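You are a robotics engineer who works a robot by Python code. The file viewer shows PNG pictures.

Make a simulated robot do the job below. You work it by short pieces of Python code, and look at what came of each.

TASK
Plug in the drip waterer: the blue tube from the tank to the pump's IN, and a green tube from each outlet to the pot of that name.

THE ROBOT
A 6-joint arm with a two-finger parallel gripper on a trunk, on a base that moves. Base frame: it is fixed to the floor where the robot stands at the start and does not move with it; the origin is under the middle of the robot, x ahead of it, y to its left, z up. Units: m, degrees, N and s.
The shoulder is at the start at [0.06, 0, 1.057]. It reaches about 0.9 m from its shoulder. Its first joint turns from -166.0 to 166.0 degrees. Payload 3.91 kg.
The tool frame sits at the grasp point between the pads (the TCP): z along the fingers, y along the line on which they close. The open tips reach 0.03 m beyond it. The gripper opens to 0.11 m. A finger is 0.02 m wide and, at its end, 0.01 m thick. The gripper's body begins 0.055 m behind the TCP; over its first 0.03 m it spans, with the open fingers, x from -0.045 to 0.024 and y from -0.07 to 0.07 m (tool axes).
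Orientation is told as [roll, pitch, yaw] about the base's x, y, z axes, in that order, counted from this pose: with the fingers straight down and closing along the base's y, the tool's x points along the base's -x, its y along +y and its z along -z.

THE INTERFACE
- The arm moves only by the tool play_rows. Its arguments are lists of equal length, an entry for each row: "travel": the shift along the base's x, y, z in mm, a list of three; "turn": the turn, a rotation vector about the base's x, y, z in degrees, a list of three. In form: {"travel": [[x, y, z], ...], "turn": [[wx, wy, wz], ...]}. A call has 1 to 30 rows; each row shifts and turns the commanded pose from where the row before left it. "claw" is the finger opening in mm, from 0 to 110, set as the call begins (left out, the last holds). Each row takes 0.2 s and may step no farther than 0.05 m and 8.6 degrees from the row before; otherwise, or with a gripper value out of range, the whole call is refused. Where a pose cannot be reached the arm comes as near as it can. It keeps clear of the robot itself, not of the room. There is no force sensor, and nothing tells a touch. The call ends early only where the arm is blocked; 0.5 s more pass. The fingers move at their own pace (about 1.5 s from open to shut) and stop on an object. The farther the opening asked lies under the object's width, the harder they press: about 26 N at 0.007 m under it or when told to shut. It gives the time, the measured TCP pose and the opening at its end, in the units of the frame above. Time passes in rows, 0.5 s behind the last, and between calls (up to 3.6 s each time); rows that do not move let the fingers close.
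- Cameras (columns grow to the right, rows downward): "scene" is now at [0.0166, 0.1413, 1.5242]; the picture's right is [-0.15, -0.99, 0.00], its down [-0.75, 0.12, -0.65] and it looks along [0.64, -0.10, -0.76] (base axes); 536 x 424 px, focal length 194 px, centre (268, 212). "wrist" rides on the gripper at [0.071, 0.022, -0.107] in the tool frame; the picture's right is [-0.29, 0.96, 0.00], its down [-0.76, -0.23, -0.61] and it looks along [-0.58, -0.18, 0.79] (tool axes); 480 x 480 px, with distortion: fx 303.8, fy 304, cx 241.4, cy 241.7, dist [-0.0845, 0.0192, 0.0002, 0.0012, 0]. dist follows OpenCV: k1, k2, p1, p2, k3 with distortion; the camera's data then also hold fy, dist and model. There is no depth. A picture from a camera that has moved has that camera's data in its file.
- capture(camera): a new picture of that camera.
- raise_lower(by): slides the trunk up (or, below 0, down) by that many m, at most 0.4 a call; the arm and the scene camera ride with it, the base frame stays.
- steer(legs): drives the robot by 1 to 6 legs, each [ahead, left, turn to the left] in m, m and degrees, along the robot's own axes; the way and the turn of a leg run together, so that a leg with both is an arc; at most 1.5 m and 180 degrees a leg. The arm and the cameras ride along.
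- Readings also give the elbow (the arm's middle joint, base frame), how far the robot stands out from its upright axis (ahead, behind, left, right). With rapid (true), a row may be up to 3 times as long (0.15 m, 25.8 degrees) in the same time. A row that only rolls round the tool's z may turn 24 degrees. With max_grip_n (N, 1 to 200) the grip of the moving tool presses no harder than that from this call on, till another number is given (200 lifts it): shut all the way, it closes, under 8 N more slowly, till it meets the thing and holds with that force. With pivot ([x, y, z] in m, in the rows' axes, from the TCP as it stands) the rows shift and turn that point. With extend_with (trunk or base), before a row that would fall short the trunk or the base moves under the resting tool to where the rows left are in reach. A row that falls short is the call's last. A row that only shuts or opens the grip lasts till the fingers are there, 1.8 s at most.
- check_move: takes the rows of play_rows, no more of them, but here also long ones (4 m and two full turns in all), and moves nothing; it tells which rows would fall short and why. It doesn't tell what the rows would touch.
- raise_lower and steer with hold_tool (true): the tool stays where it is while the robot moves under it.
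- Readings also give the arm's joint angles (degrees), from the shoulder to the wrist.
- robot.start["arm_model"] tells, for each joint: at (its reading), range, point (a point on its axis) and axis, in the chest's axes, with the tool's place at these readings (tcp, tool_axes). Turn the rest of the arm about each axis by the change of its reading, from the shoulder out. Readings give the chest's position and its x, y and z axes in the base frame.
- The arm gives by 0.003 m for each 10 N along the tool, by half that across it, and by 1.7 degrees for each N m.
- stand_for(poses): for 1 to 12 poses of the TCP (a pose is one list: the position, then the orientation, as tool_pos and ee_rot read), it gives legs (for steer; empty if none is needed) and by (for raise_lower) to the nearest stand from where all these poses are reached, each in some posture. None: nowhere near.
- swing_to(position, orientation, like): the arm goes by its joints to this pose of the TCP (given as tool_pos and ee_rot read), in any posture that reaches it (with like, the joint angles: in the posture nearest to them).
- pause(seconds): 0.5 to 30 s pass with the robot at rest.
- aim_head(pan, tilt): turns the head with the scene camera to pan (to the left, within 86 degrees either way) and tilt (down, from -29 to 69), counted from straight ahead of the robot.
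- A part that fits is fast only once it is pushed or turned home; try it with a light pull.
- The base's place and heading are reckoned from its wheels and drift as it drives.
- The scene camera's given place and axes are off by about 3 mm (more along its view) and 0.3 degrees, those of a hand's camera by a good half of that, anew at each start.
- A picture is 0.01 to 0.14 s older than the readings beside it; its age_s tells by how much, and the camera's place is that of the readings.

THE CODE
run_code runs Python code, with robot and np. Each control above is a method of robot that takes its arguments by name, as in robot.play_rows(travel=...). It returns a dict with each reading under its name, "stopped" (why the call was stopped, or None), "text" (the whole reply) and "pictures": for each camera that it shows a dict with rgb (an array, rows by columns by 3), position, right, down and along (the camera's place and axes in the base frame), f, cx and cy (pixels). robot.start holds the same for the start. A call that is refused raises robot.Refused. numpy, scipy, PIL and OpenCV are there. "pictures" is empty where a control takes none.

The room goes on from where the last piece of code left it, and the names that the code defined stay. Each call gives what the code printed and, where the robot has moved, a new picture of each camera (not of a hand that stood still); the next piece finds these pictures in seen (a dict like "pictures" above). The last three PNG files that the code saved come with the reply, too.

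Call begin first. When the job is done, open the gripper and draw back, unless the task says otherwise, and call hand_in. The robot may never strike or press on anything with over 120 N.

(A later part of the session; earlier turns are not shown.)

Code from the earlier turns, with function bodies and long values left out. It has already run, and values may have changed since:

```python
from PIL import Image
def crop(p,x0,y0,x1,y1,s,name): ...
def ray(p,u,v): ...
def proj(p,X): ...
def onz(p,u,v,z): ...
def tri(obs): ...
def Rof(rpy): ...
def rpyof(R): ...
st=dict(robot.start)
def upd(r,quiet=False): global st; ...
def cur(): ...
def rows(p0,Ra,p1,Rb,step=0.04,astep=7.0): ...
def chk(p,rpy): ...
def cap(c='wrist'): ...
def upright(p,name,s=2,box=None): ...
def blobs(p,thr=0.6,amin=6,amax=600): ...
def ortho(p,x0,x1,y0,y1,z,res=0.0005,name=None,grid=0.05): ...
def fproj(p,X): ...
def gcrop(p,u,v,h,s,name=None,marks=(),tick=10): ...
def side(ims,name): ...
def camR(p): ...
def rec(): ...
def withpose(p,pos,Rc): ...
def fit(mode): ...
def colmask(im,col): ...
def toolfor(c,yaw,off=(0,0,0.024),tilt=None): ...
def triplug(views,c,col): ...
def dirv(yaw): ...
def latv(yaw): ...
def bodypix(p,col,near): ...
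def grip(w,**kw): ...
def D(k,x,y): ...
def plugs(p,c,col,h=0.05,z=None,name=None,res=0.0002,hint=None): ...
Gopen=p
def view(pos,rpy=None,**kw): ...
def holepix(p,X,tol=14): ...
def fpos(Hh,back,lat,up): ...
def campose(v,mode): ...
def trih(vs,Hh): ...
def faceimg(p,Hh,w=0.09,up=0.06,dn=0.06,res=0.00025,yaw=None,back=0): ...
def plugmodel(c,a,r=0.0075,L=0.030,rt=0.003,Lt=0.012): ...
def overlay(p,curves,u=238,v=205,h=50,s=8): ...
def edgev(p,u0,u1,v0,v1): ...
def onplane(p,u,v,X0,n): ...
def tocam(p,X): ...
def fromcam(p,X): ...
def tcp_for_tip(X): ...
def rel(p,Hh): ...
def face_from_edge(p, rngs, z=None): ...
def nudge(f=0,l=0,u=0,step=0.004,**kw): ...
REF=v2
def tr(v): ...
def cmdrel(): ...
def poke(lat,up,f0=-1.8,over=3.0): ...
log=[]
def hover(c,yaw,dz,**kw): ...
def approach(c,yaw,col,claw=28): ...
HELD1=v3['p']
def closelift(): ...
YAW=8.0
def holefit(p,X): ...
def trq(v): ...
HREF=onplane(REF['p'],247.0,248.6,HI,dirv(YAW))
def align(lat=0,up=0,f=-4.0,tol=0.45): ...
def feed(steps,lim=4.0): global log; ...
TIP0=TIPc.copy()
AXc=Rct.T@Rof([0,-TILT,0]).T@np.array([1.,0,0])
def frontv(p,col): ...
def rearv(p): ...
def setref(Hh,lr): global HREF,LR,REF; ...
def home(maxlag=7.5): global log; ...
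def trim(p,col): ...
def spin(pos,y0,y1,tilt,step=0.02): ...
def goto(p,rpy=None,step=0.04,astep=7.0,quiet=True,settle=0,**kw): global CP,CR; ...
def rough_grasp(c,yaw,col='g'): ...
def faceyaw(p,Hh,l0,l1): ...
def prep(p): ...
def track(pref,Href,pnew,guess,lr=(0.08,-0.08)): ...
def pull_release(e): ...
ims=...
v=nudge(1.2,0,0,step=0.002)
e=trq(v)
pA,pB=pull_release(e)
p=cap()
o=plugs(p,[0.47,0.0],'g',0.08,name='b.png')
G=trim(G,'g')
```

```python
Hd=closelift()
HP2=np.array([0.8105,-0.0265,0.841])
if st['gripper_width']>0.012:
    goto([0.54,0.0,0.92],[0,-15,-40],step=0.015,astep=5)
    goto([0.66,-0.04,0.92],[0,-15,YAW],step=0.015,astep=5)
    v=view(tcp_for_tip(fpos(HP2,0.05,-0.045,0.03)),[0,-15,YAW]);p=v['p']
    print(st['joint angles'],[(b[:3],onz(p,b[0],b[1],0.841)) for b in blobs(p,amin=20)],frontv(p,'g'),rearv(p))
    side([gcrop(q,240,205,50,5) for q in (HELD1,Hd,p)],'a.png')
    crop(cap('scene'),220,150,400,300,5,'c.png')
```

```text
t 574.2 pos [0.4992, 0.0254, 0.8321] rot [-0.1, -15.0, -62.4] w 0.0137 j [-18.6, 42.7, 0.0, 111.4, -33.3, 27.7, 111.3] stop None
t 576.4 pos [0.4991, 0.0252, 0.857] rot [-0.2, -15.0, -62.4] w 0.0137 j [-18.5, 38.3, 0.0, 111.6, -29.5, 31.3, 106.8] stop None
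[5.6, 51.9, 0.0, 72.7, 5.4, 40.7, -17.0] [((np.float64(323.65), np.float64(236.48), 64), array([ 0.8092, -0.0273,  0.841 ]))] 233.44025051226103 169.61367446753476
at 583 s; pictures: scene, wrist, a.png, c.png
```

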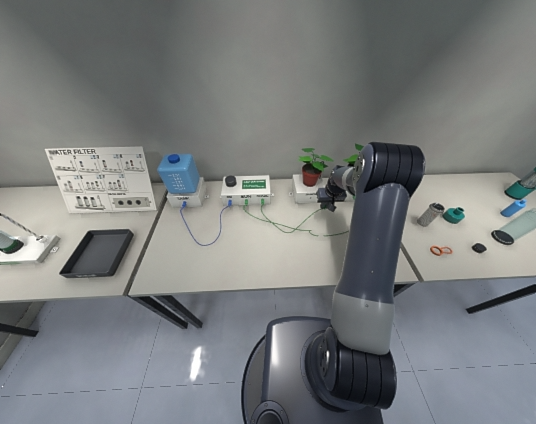

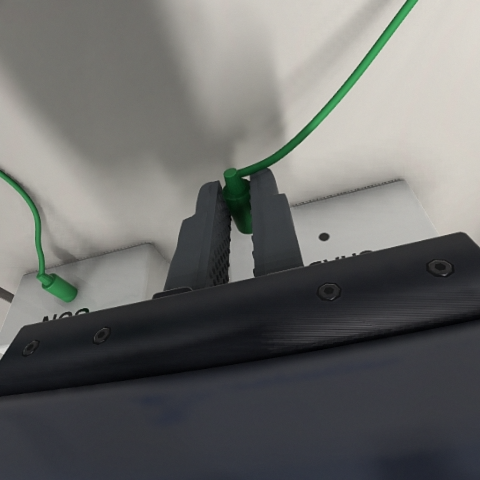

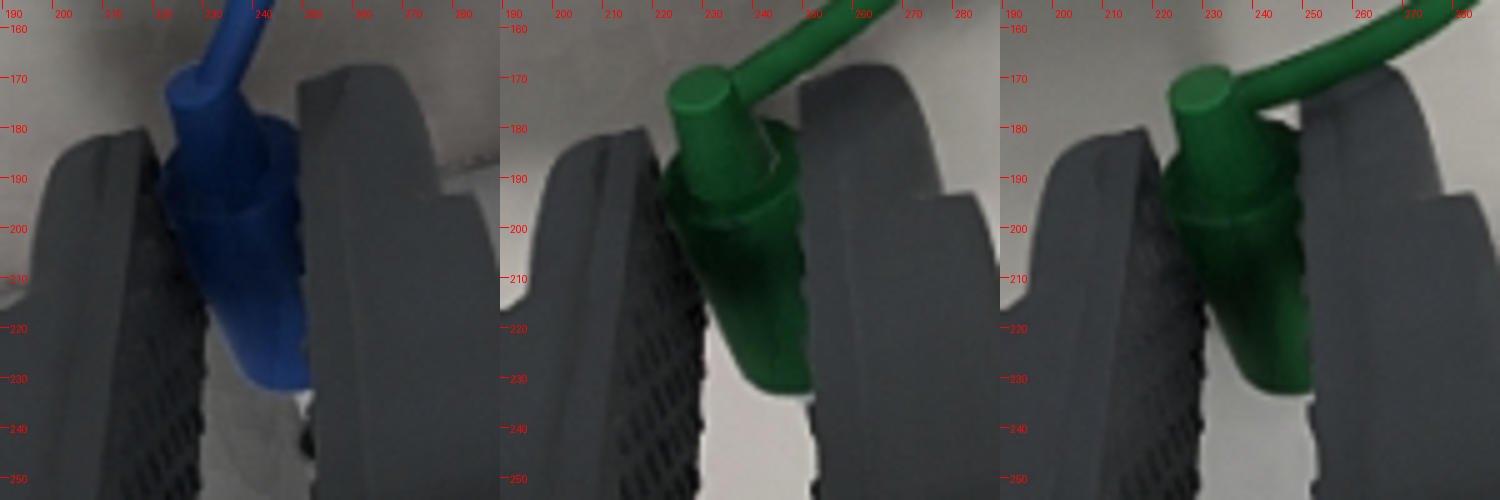

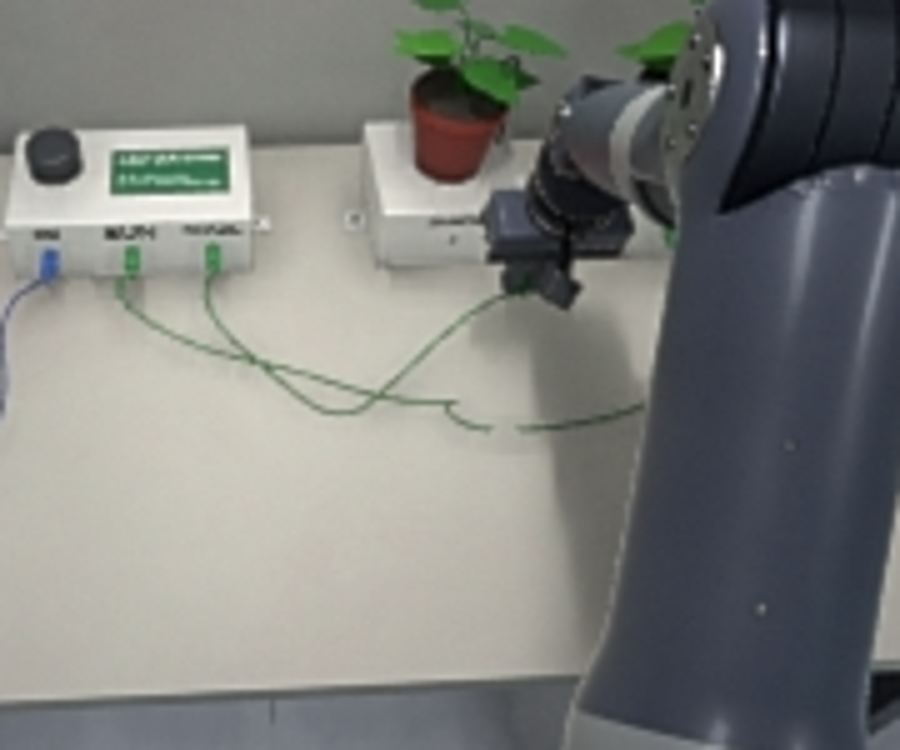

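```python
TIPc=TIP0+0.0007*AXc
HP2=np.array([0.8092,-0.0273,0.841]);vs=[v]
for b,l,u in[(0.025,-0.04,0.012),(0.025,0.016,0.012)]:
    v=view(tcp_for_tip(fpos(HP2,b,l,u)));vs.append(v);print([(onz(v['p'],b[0],b[1],0.841)) for b in blobs(v['p'],amin=30)])
hs=[onz(x['p'],*holepix(x['p'],HP2)[0][:2],0.841) for x in vs if holepix(x['p'],HP2)[0]];HP2=np.mean(hs,0);print(HP2,[faceyaw(x['p'],HP2,-0.06,0.06) for x in vs])
im=setref(HP2,(0.078,-0.078))
v,e=align(0.2,0.7)
side([im,gcrop(v['p'],245,235,40,6)],'a.png')
```

```text
[array([ 0.8099, -0.027 ,  0.841 ])]
[array([ 0.8093, -0.0266,  0.841 ])]
[ 0.8095 -0.027   0.841 ] [(np.float64(7.928380275608647), np.float64(0.48315384615387863), 25), (np.float64(7.812316690626612), np.float64(1.218675889328098), 23), (np.float64(7.914928855291489), np.float64(0.8819796954315057), 7)]
hole px 239.9872181419543 254.88306788011135 96.51560954937139 HREF [ 0.8093 -0.0257  0.8404] rel [-9.6287 12.3622 -1.7504]
  img [-4.6  0.7  1.3] q 0.75 meas [-3.9  0.5  0. ] cmd [-4.   0.2  0.7] rot [0.0, -15.2, 8.1] 0.0137
  img [-4.7  0.2  1.3] q 0.74 meas [-3.9  0.2  2.4] cmd [-4.  -0.3  0.1] rot [0.0, -15.2, 8.1] 0.0137
  img [-4.7  0.3  1.3] q 0.74 meas [-3.9  0.2  2.4] cmd [-4.  -0.4 -0.4] rot [0.0, -15.2, 8.1] 0.0137
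  img [-4.6  0.6 -0. ] q 0.73 meas [-4.9  0.7  0.2] cmd [-4.  -0.5 -0.9] rot [0.0, -15.2, 8.1] 0.0137
  img [-5.2 -0.2  0.6] q 0.74 meas [-4.9  0.9  0.4] cmd [-4.  -0.8 -0.3] rot [0.0, -15.2, 8.1] 0.0137
at 591 s; pictures: scene, wrist, a.png
```

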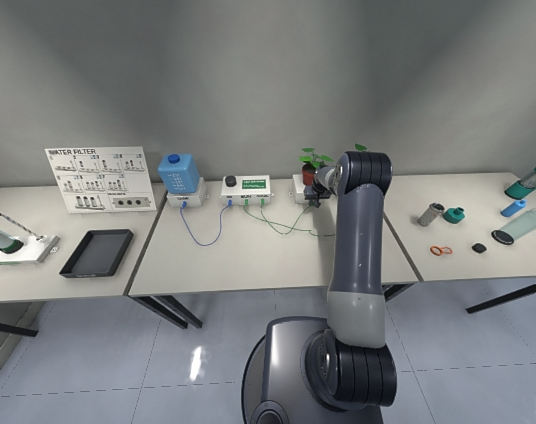

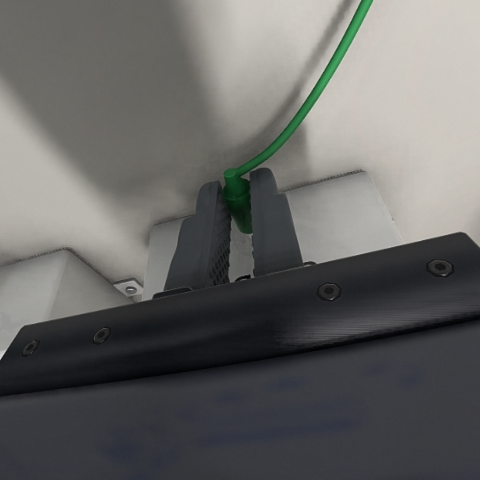

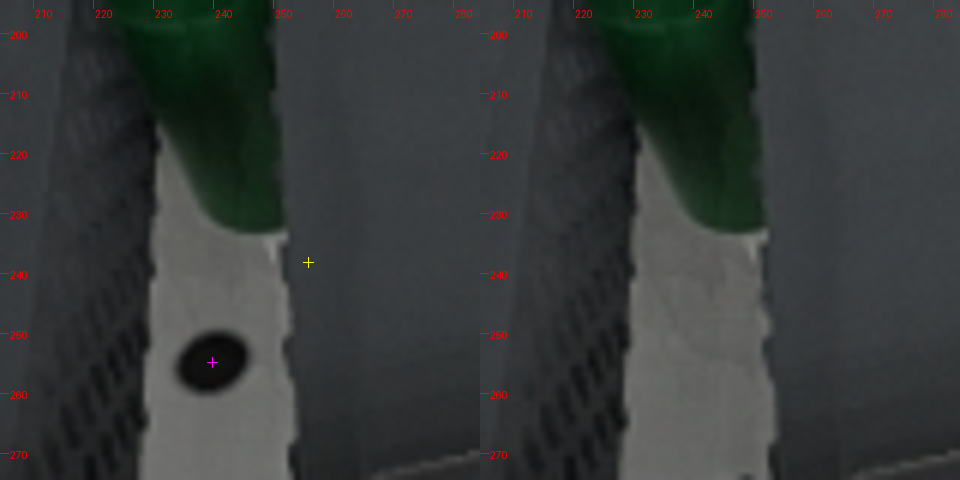

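```python
v=nudge(2,0.4,0);e=trq(v);i0=gcrop(v['p'],245,235,40,6)
v,e=feed([2.5,2.5,2.0],lim=2.5)
side([i0]+[gcrop(x['p'],245,235,40,6) for x in log[-3:]],'a.png')
```

```text
img [-0.1  0.8 -3. ] q 0.75 meas [-2.  -0.1 -1.3] cmd [-2.  -0.4 -0.3] rot [0.0, -15.2, 8.1] 0.0137
  img [-3.1 -0.1  0.5] q 0.74 meas [-2.  -0.2 -1.3] cmd [-2.  -0.4 -0.3] rot [0.0, -15.2, 8.1] 0.0137
  img [-0.7  0.4  1.3] q 0.74 meas [-1.1  0.7  0.8] cmd [ 0.5 -0.4 -0.3] rot [0.0, -15.2, 8.1] 0.0137
  img [ 1.2 -0.   1.3] q 0.75 meas [2.5 0.4 0.4] cmd [ 3.  -0.4 -0.3] rot [0.0, -15.1, 8.0] 0.0137
  img [2.5 0.1 1.3] q 0.76 meas [3.3 1.8 0.6] cmd [ 5.  -0.4 -0.3] rot [0.0, -15.1, 8.0] 0.0137
at 595 s; pictures: scene, wrist, a.png
```

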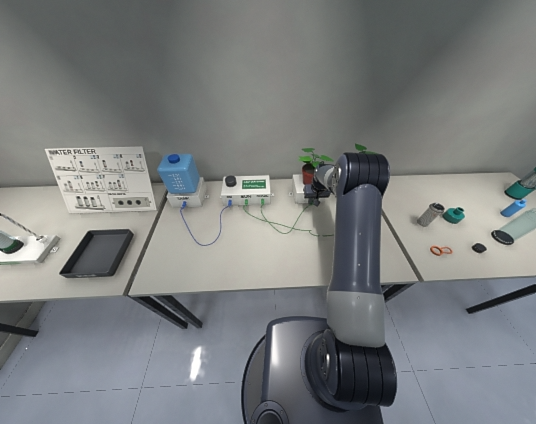

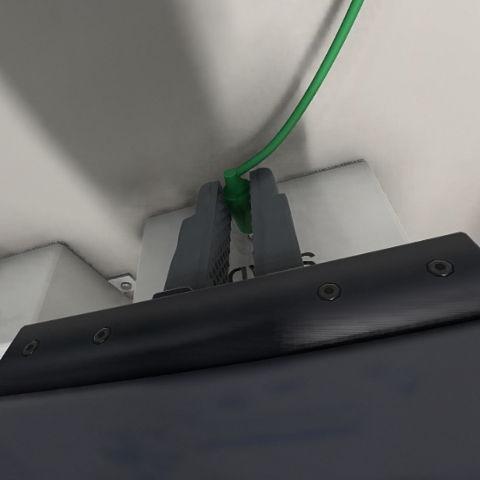

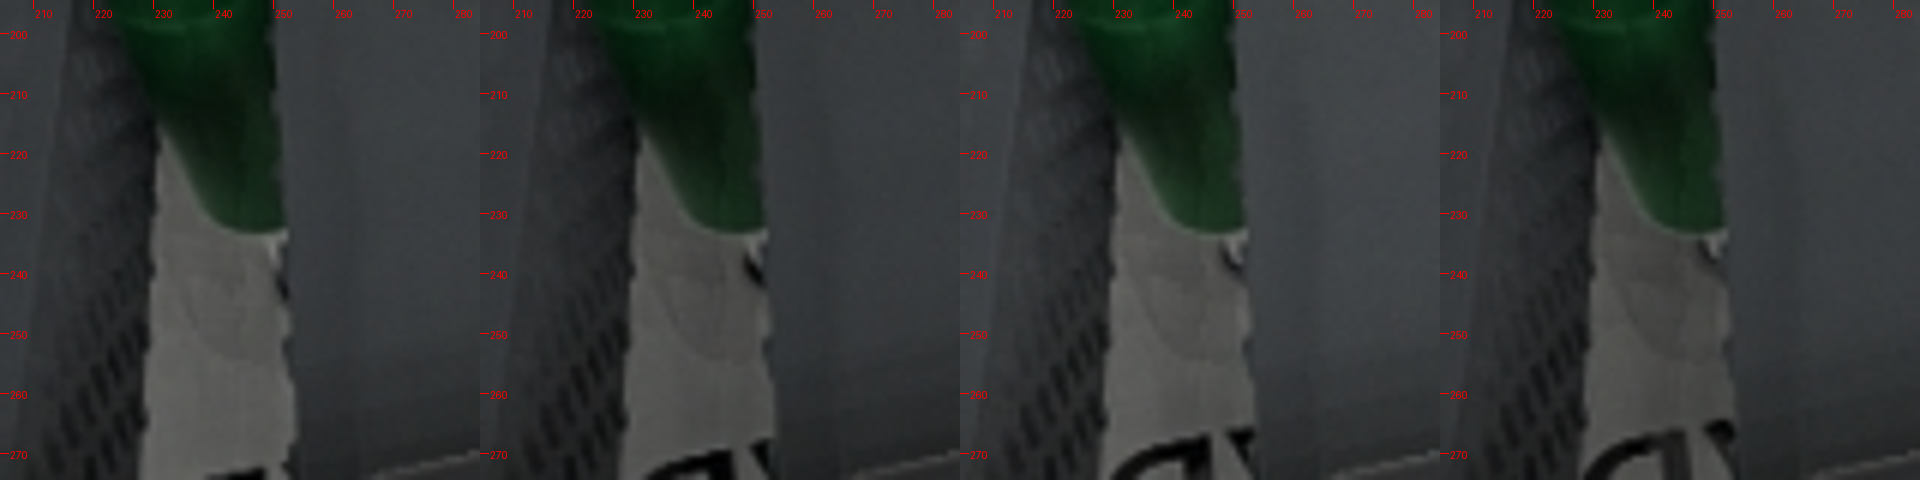

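```python
log=[];last=-99
while cmdrel()[0]<19:
    v=nudge(1.8,0,0,step=0.002);e=trq(v);log.append(v)
    d=v['P']-REF['P'];m=rel(REF['p'],HREF)[0]+d@dirv(YAW)*1000
    if cmdrel()[0]-max(m,e[0])>7: break
print(frontv(v['p'],'g'),rearv(v['p']))
side([gcrop(x['p'],245,215,55,4) for x in log[-4:]],'a.png')
```

```text
img [4.1 0.1 1.2] q 0.75 meas [5.  1.9 0. ] cmd [ 6.8 -0.4 -0.3] rot [0.0, -15.0, 8.1] 0.0137
  img [6.7 0.1 1.1] q 0.76 meas [7.5 1.6 0.1] cmd [ 8.6 -0.4 -0.3] rot [0.0, -15.0, 8.1] 0.0137
  img [7.  0.2 1.2] q 0.76 meas [7.9 1.5 0.1] cmd [10.4 -0.4 -0.3] rot [0.0, -15.0, 8.1] 0.0137
  img [ 8.1 -0.   1. ] q 0.76 meas [ 9.4 -0.4  0.3] cmd [12.2 -0.4 -0.3] rot [-0.1, -14.7, 8.0] 0.0137
  img [9.  0.  0.9] q 0.75 meas [10.1  1.   0. ] cmd [14.  -0.4 -0.3] rot [0.0, -14.6, 8.0] 0.0137
  img [11.8  0.1  0.9] q 0.78 meas [13.1  1.2  0.5] cmd [15.8 -0.4 -0.3] rot [0.0, -14.6, 8.0] 0.0137
  img [13.3  0.3  0.8] q 0.78 meas [13.3  0.3  0.6] cmd [17.6 -0.4 -0.3] rot [0.0, -14.6, 8.0] 0.0137
  img [13.4  0.3  0.8] q 0.78 meas [13.3  0.2  0.6] cmd [19.4 -0.4 -0.3] rot [0.1, -14.6, 8.1] 0.0137
233.14011400364342 169.54890807748538
at 601 s; pictures: scene, wrist, a.png
```

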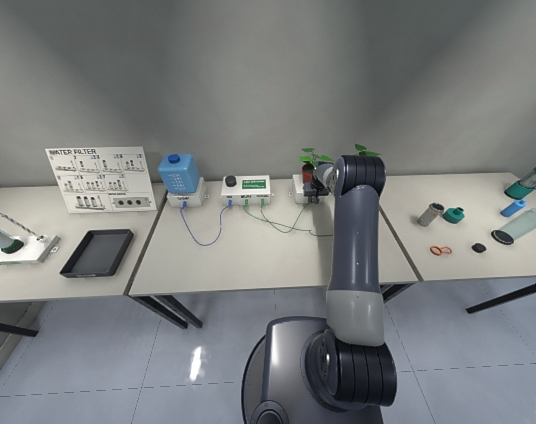

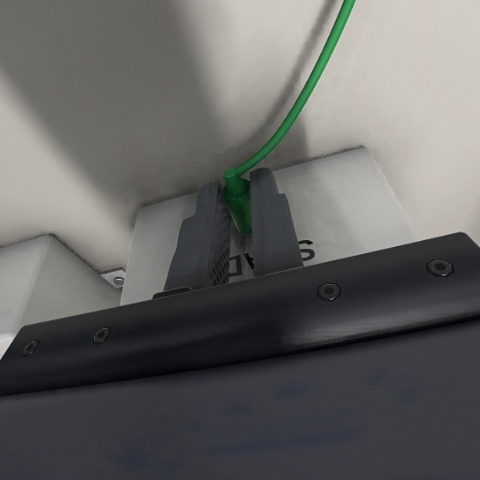

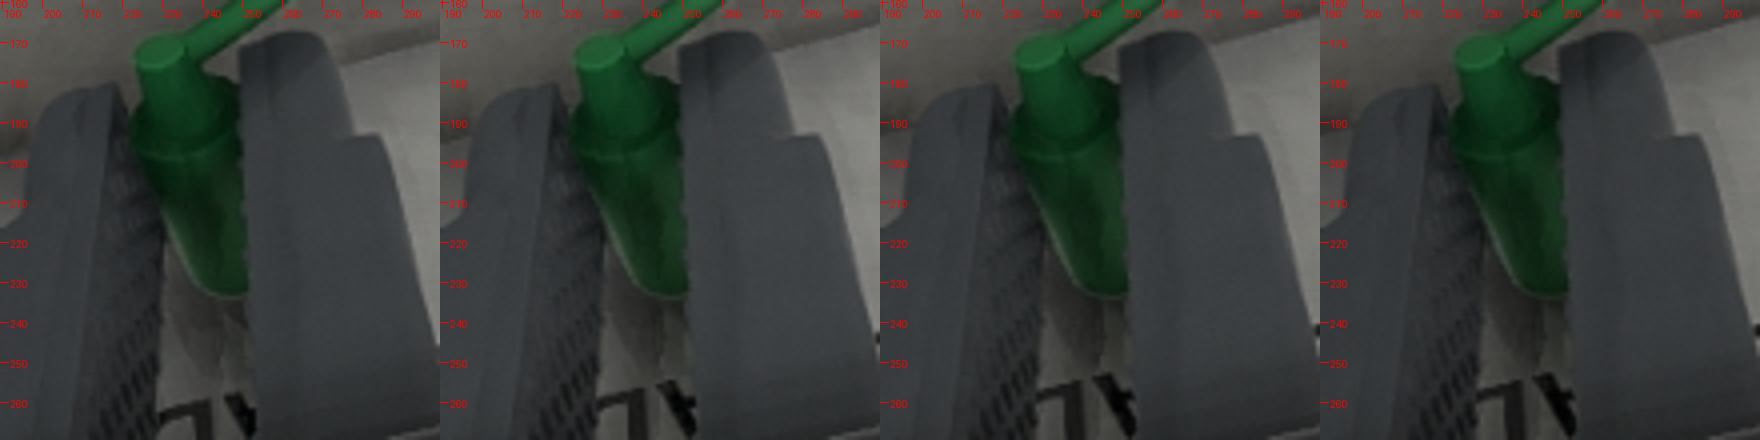

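```python
c=cmdrel()[0]
v=nudge(e[0]-2.0-c,0,0,step=0.003);e2=trq(v)
v=nudge(4.5,0,0,step=0.002);e3=trq(v)
v=nudge(-2,0,0,step=0.002)
grip(30);pA=cap()
nudge(-3,0,16,step=0.006);nudge(-50,0,30,step=0.015)
goto([0.66,0.0,0.97],[0,-15,8],claw=110)
# side views, along the faces
goto([0.72,-0.03,0.96],[0,-15,-55],settle=2);s1=cap()
goto([0.70,0.10,0.98],[0,-15,8])
print(chk([0.68,0.2,0.96],[0,-15,75]))
goto([0.68,0.2,0.96],[0,-15,75],settle=2);s2=cap()
def big(p,n): Image.fromarray(np.array(p['rgb']).astype(np.uint8)).crop((0,0,480,320)).resize((1440,960),Image.BICUBIC).save(n)
big(s1,'a.png');big(s2,'b.png');gcrop(pA,245,215,60,5,'c.png')
```

```text
img [13.6  0.1  1. ] q 0.76 meas [13.   0.2  0.2] cmd [11.4 -0.4 -0.3] rot [-0.1, -15.3, 8.1] 0.0137
  img [13.4  0.3  1. ] q 0.77 meas [13.2  0.2  0.4] cmd [15.9 -0.4 -0.3] rot [0.0, -15.0, 8.1] 0.0137
t 604.8 pos [0.7867, -0.0286, 0.8634] rot [0.1, -15.2, 8.2] w 0.0298 j [0.1, 61.9, 0.0, 57.9, 2.9, 45.1, -9.6] stop None
every row is in reach
at 616 s; pictures: scene, wrist, a.png, b.png, c.png
```

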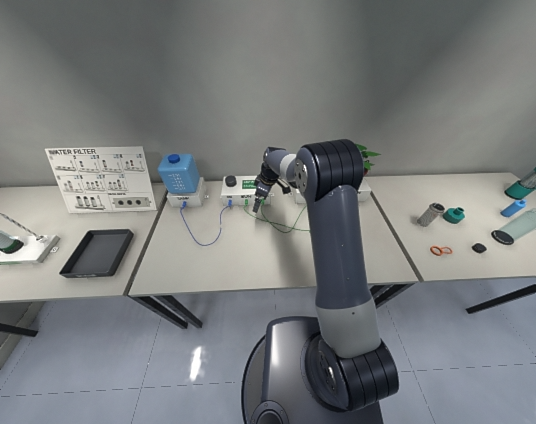

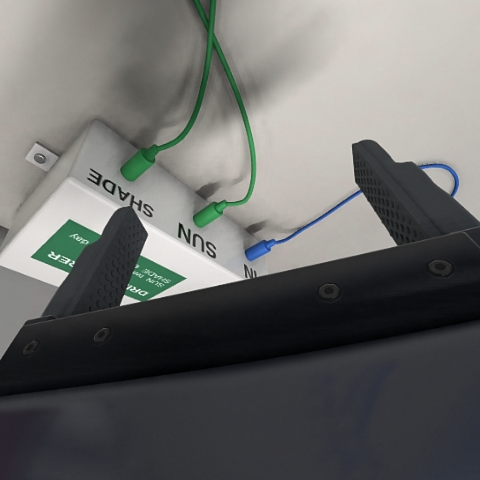

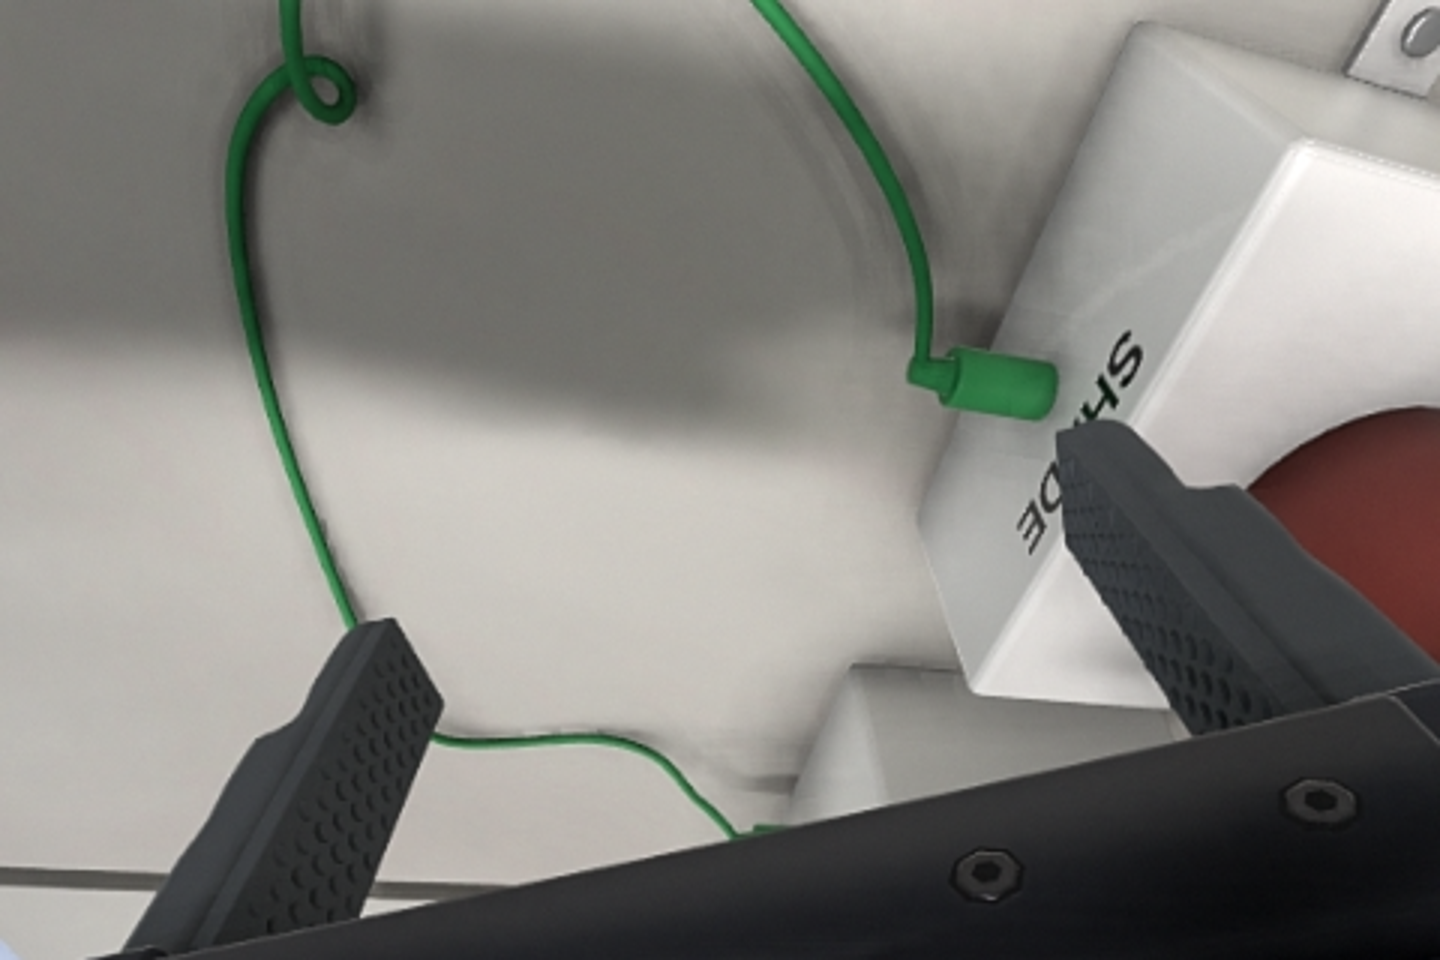

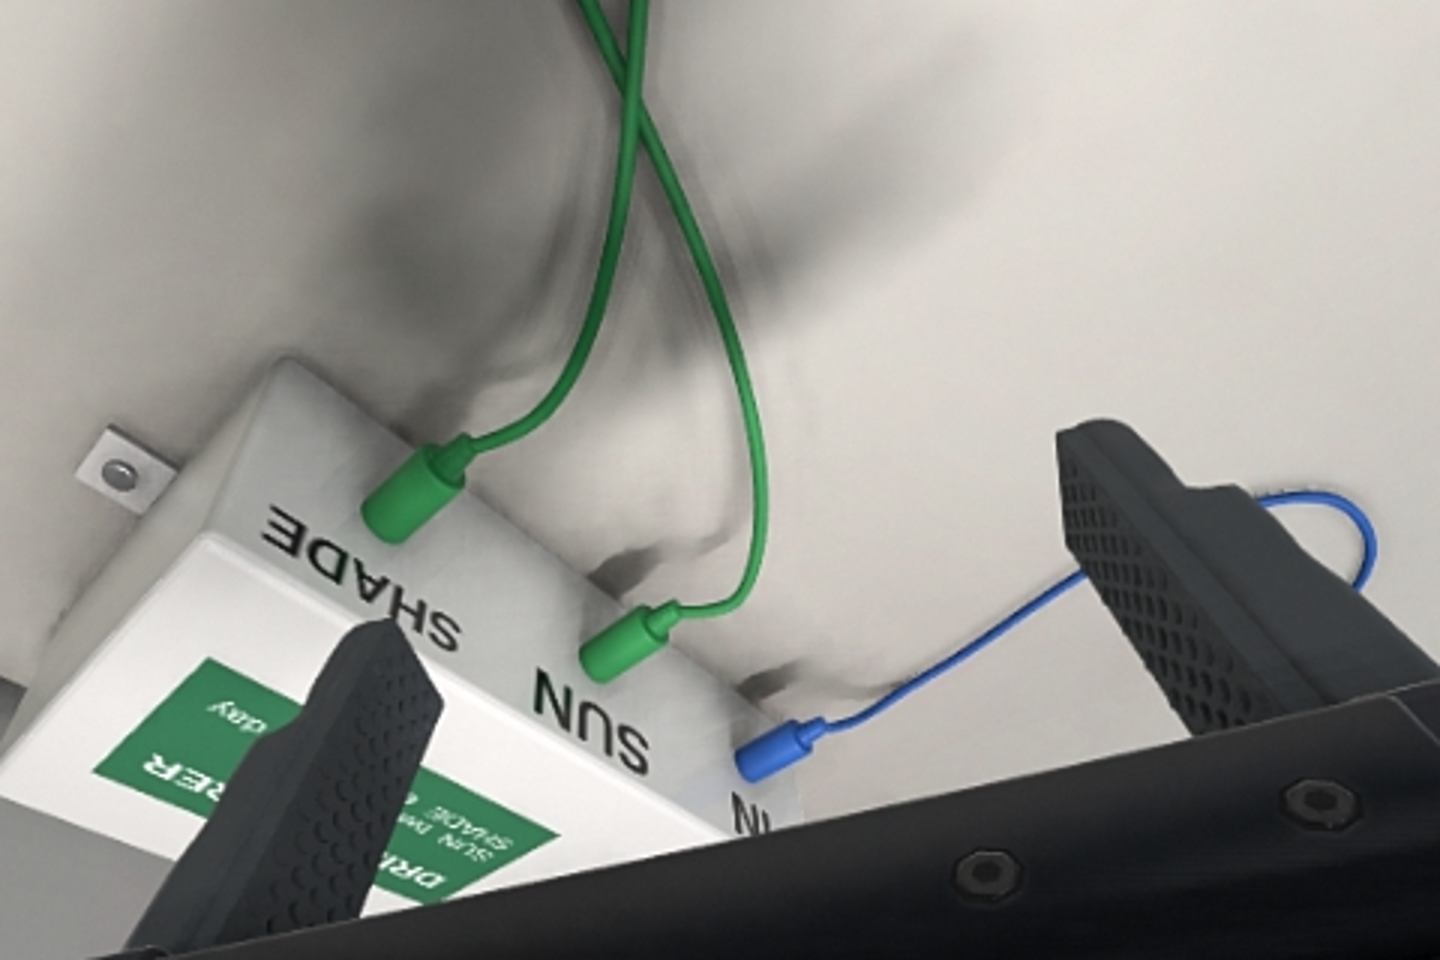

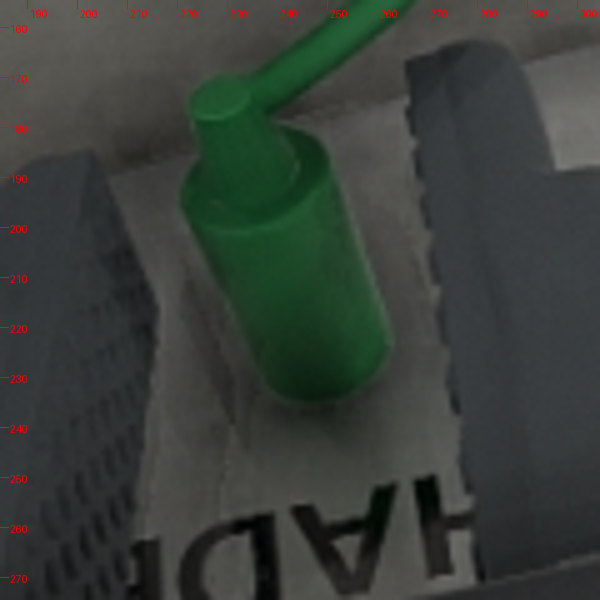

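```python
t=chk([0.58,0.44,0.98],[0,-30,60]);print(t[:100])
goto([0.60,0.3,1.0],[0,-25,65])
if t.startswith('every'): goto([0.58,0.44,0.98],[0,-30,60],settle=2)
s1=cap()
goto([0.58,0.1,1.03],[0,-20,10])
goto([0.72,-0.17,0.97],[0,-20,-35],settle=2);s2=cap()
side([gcrop(s1,260,200,110,4,tick=50),gcrop(s2,260,200,110,4,tick=50)],'a.png')
goto([0.58,-0.2,1.08],[0,-10,-10])
goto([0.40,-0.28,1.15],[0,0,0],claw=110,settle=2,quiet=False)
robot.pause(seconds=3)
s=cap('scene');crop(s,130,120,400,300,5,'b.png')
```

```text
every row is in reach
t 628.3 pos [0.3964, -0.2766, 1.1485] rot [0.2, -0.3, 0.2] w 0.1098 j [44.3, 6.7, 0.0, 89.8, 0.4, 83.3, -44.2] stop None
at 631 s; pictures: scene, wrist, a.png, b.png
```

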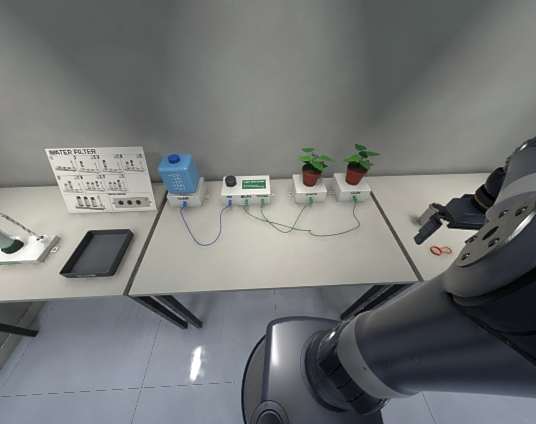

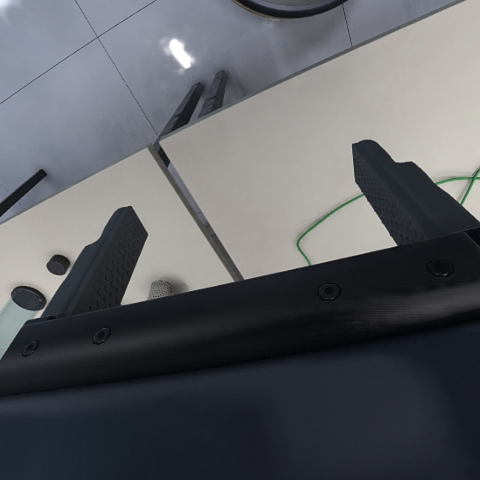

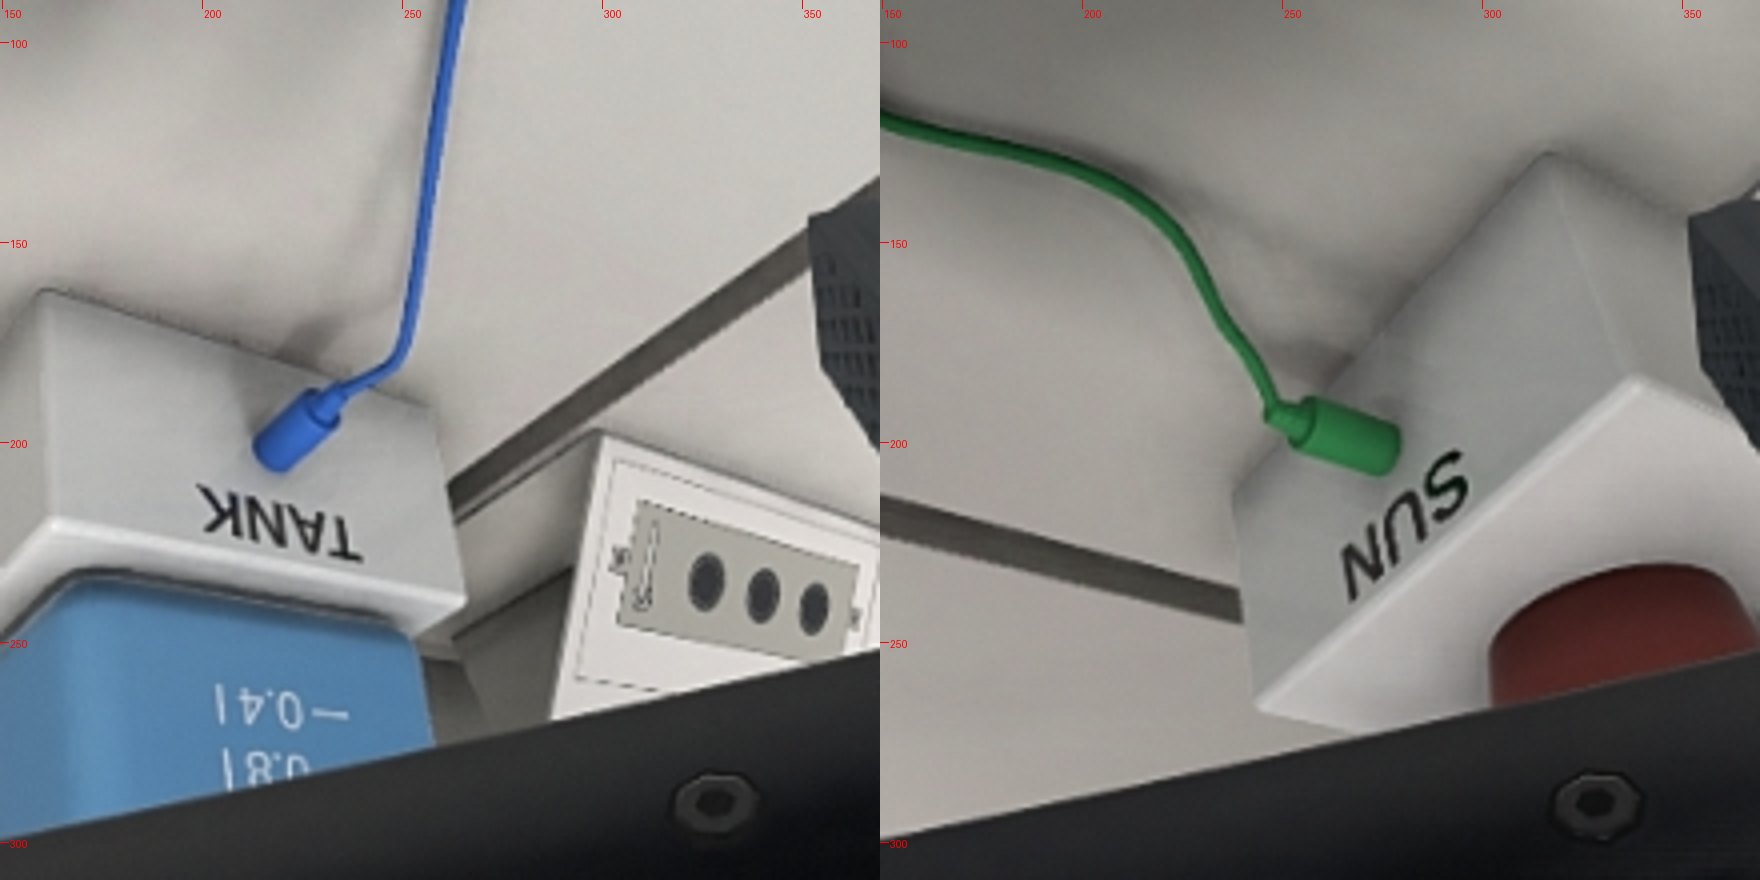

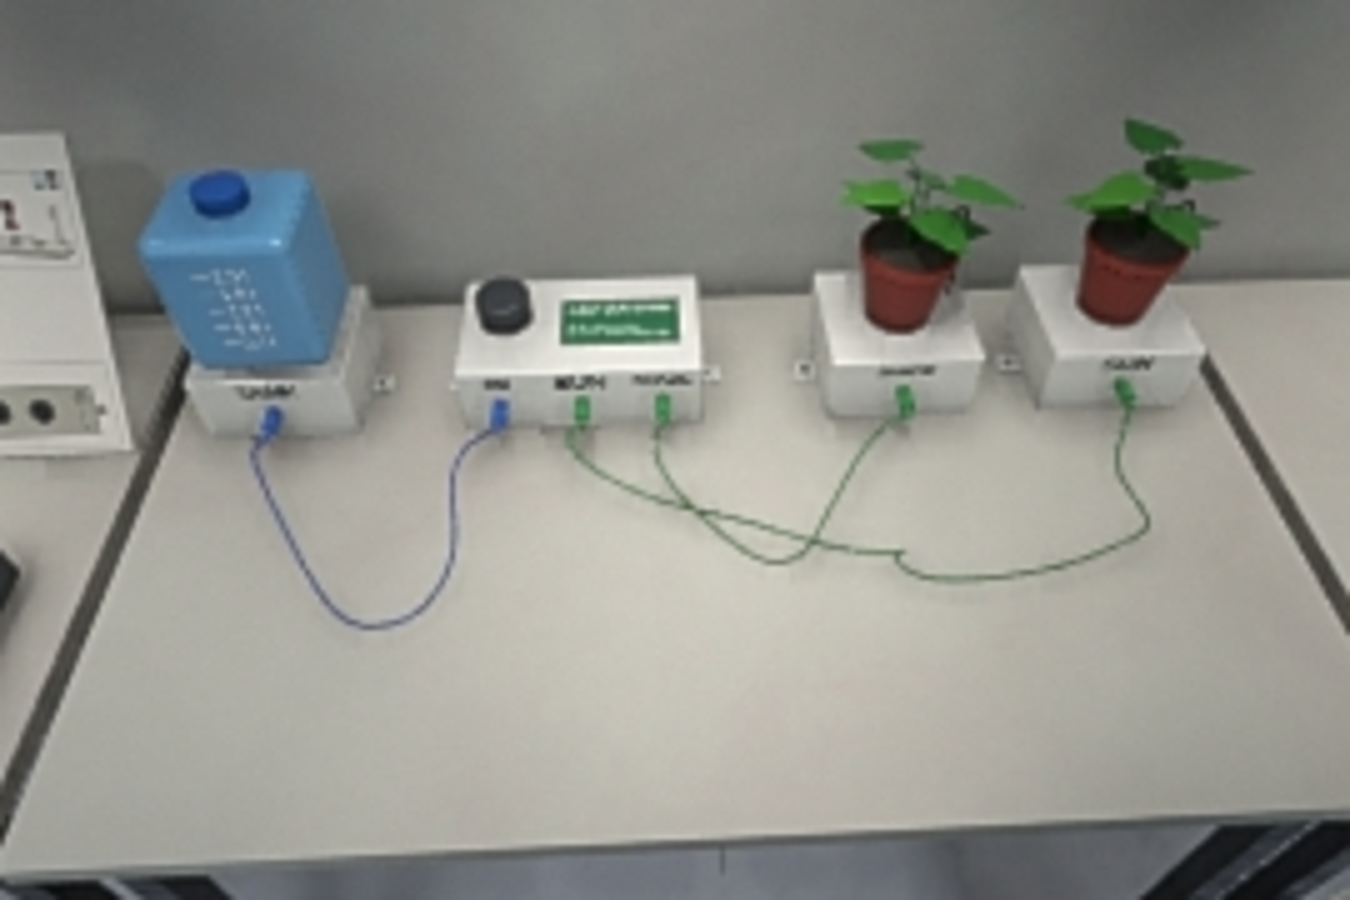

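Request:
hand_in()

```text
Handed in.
```

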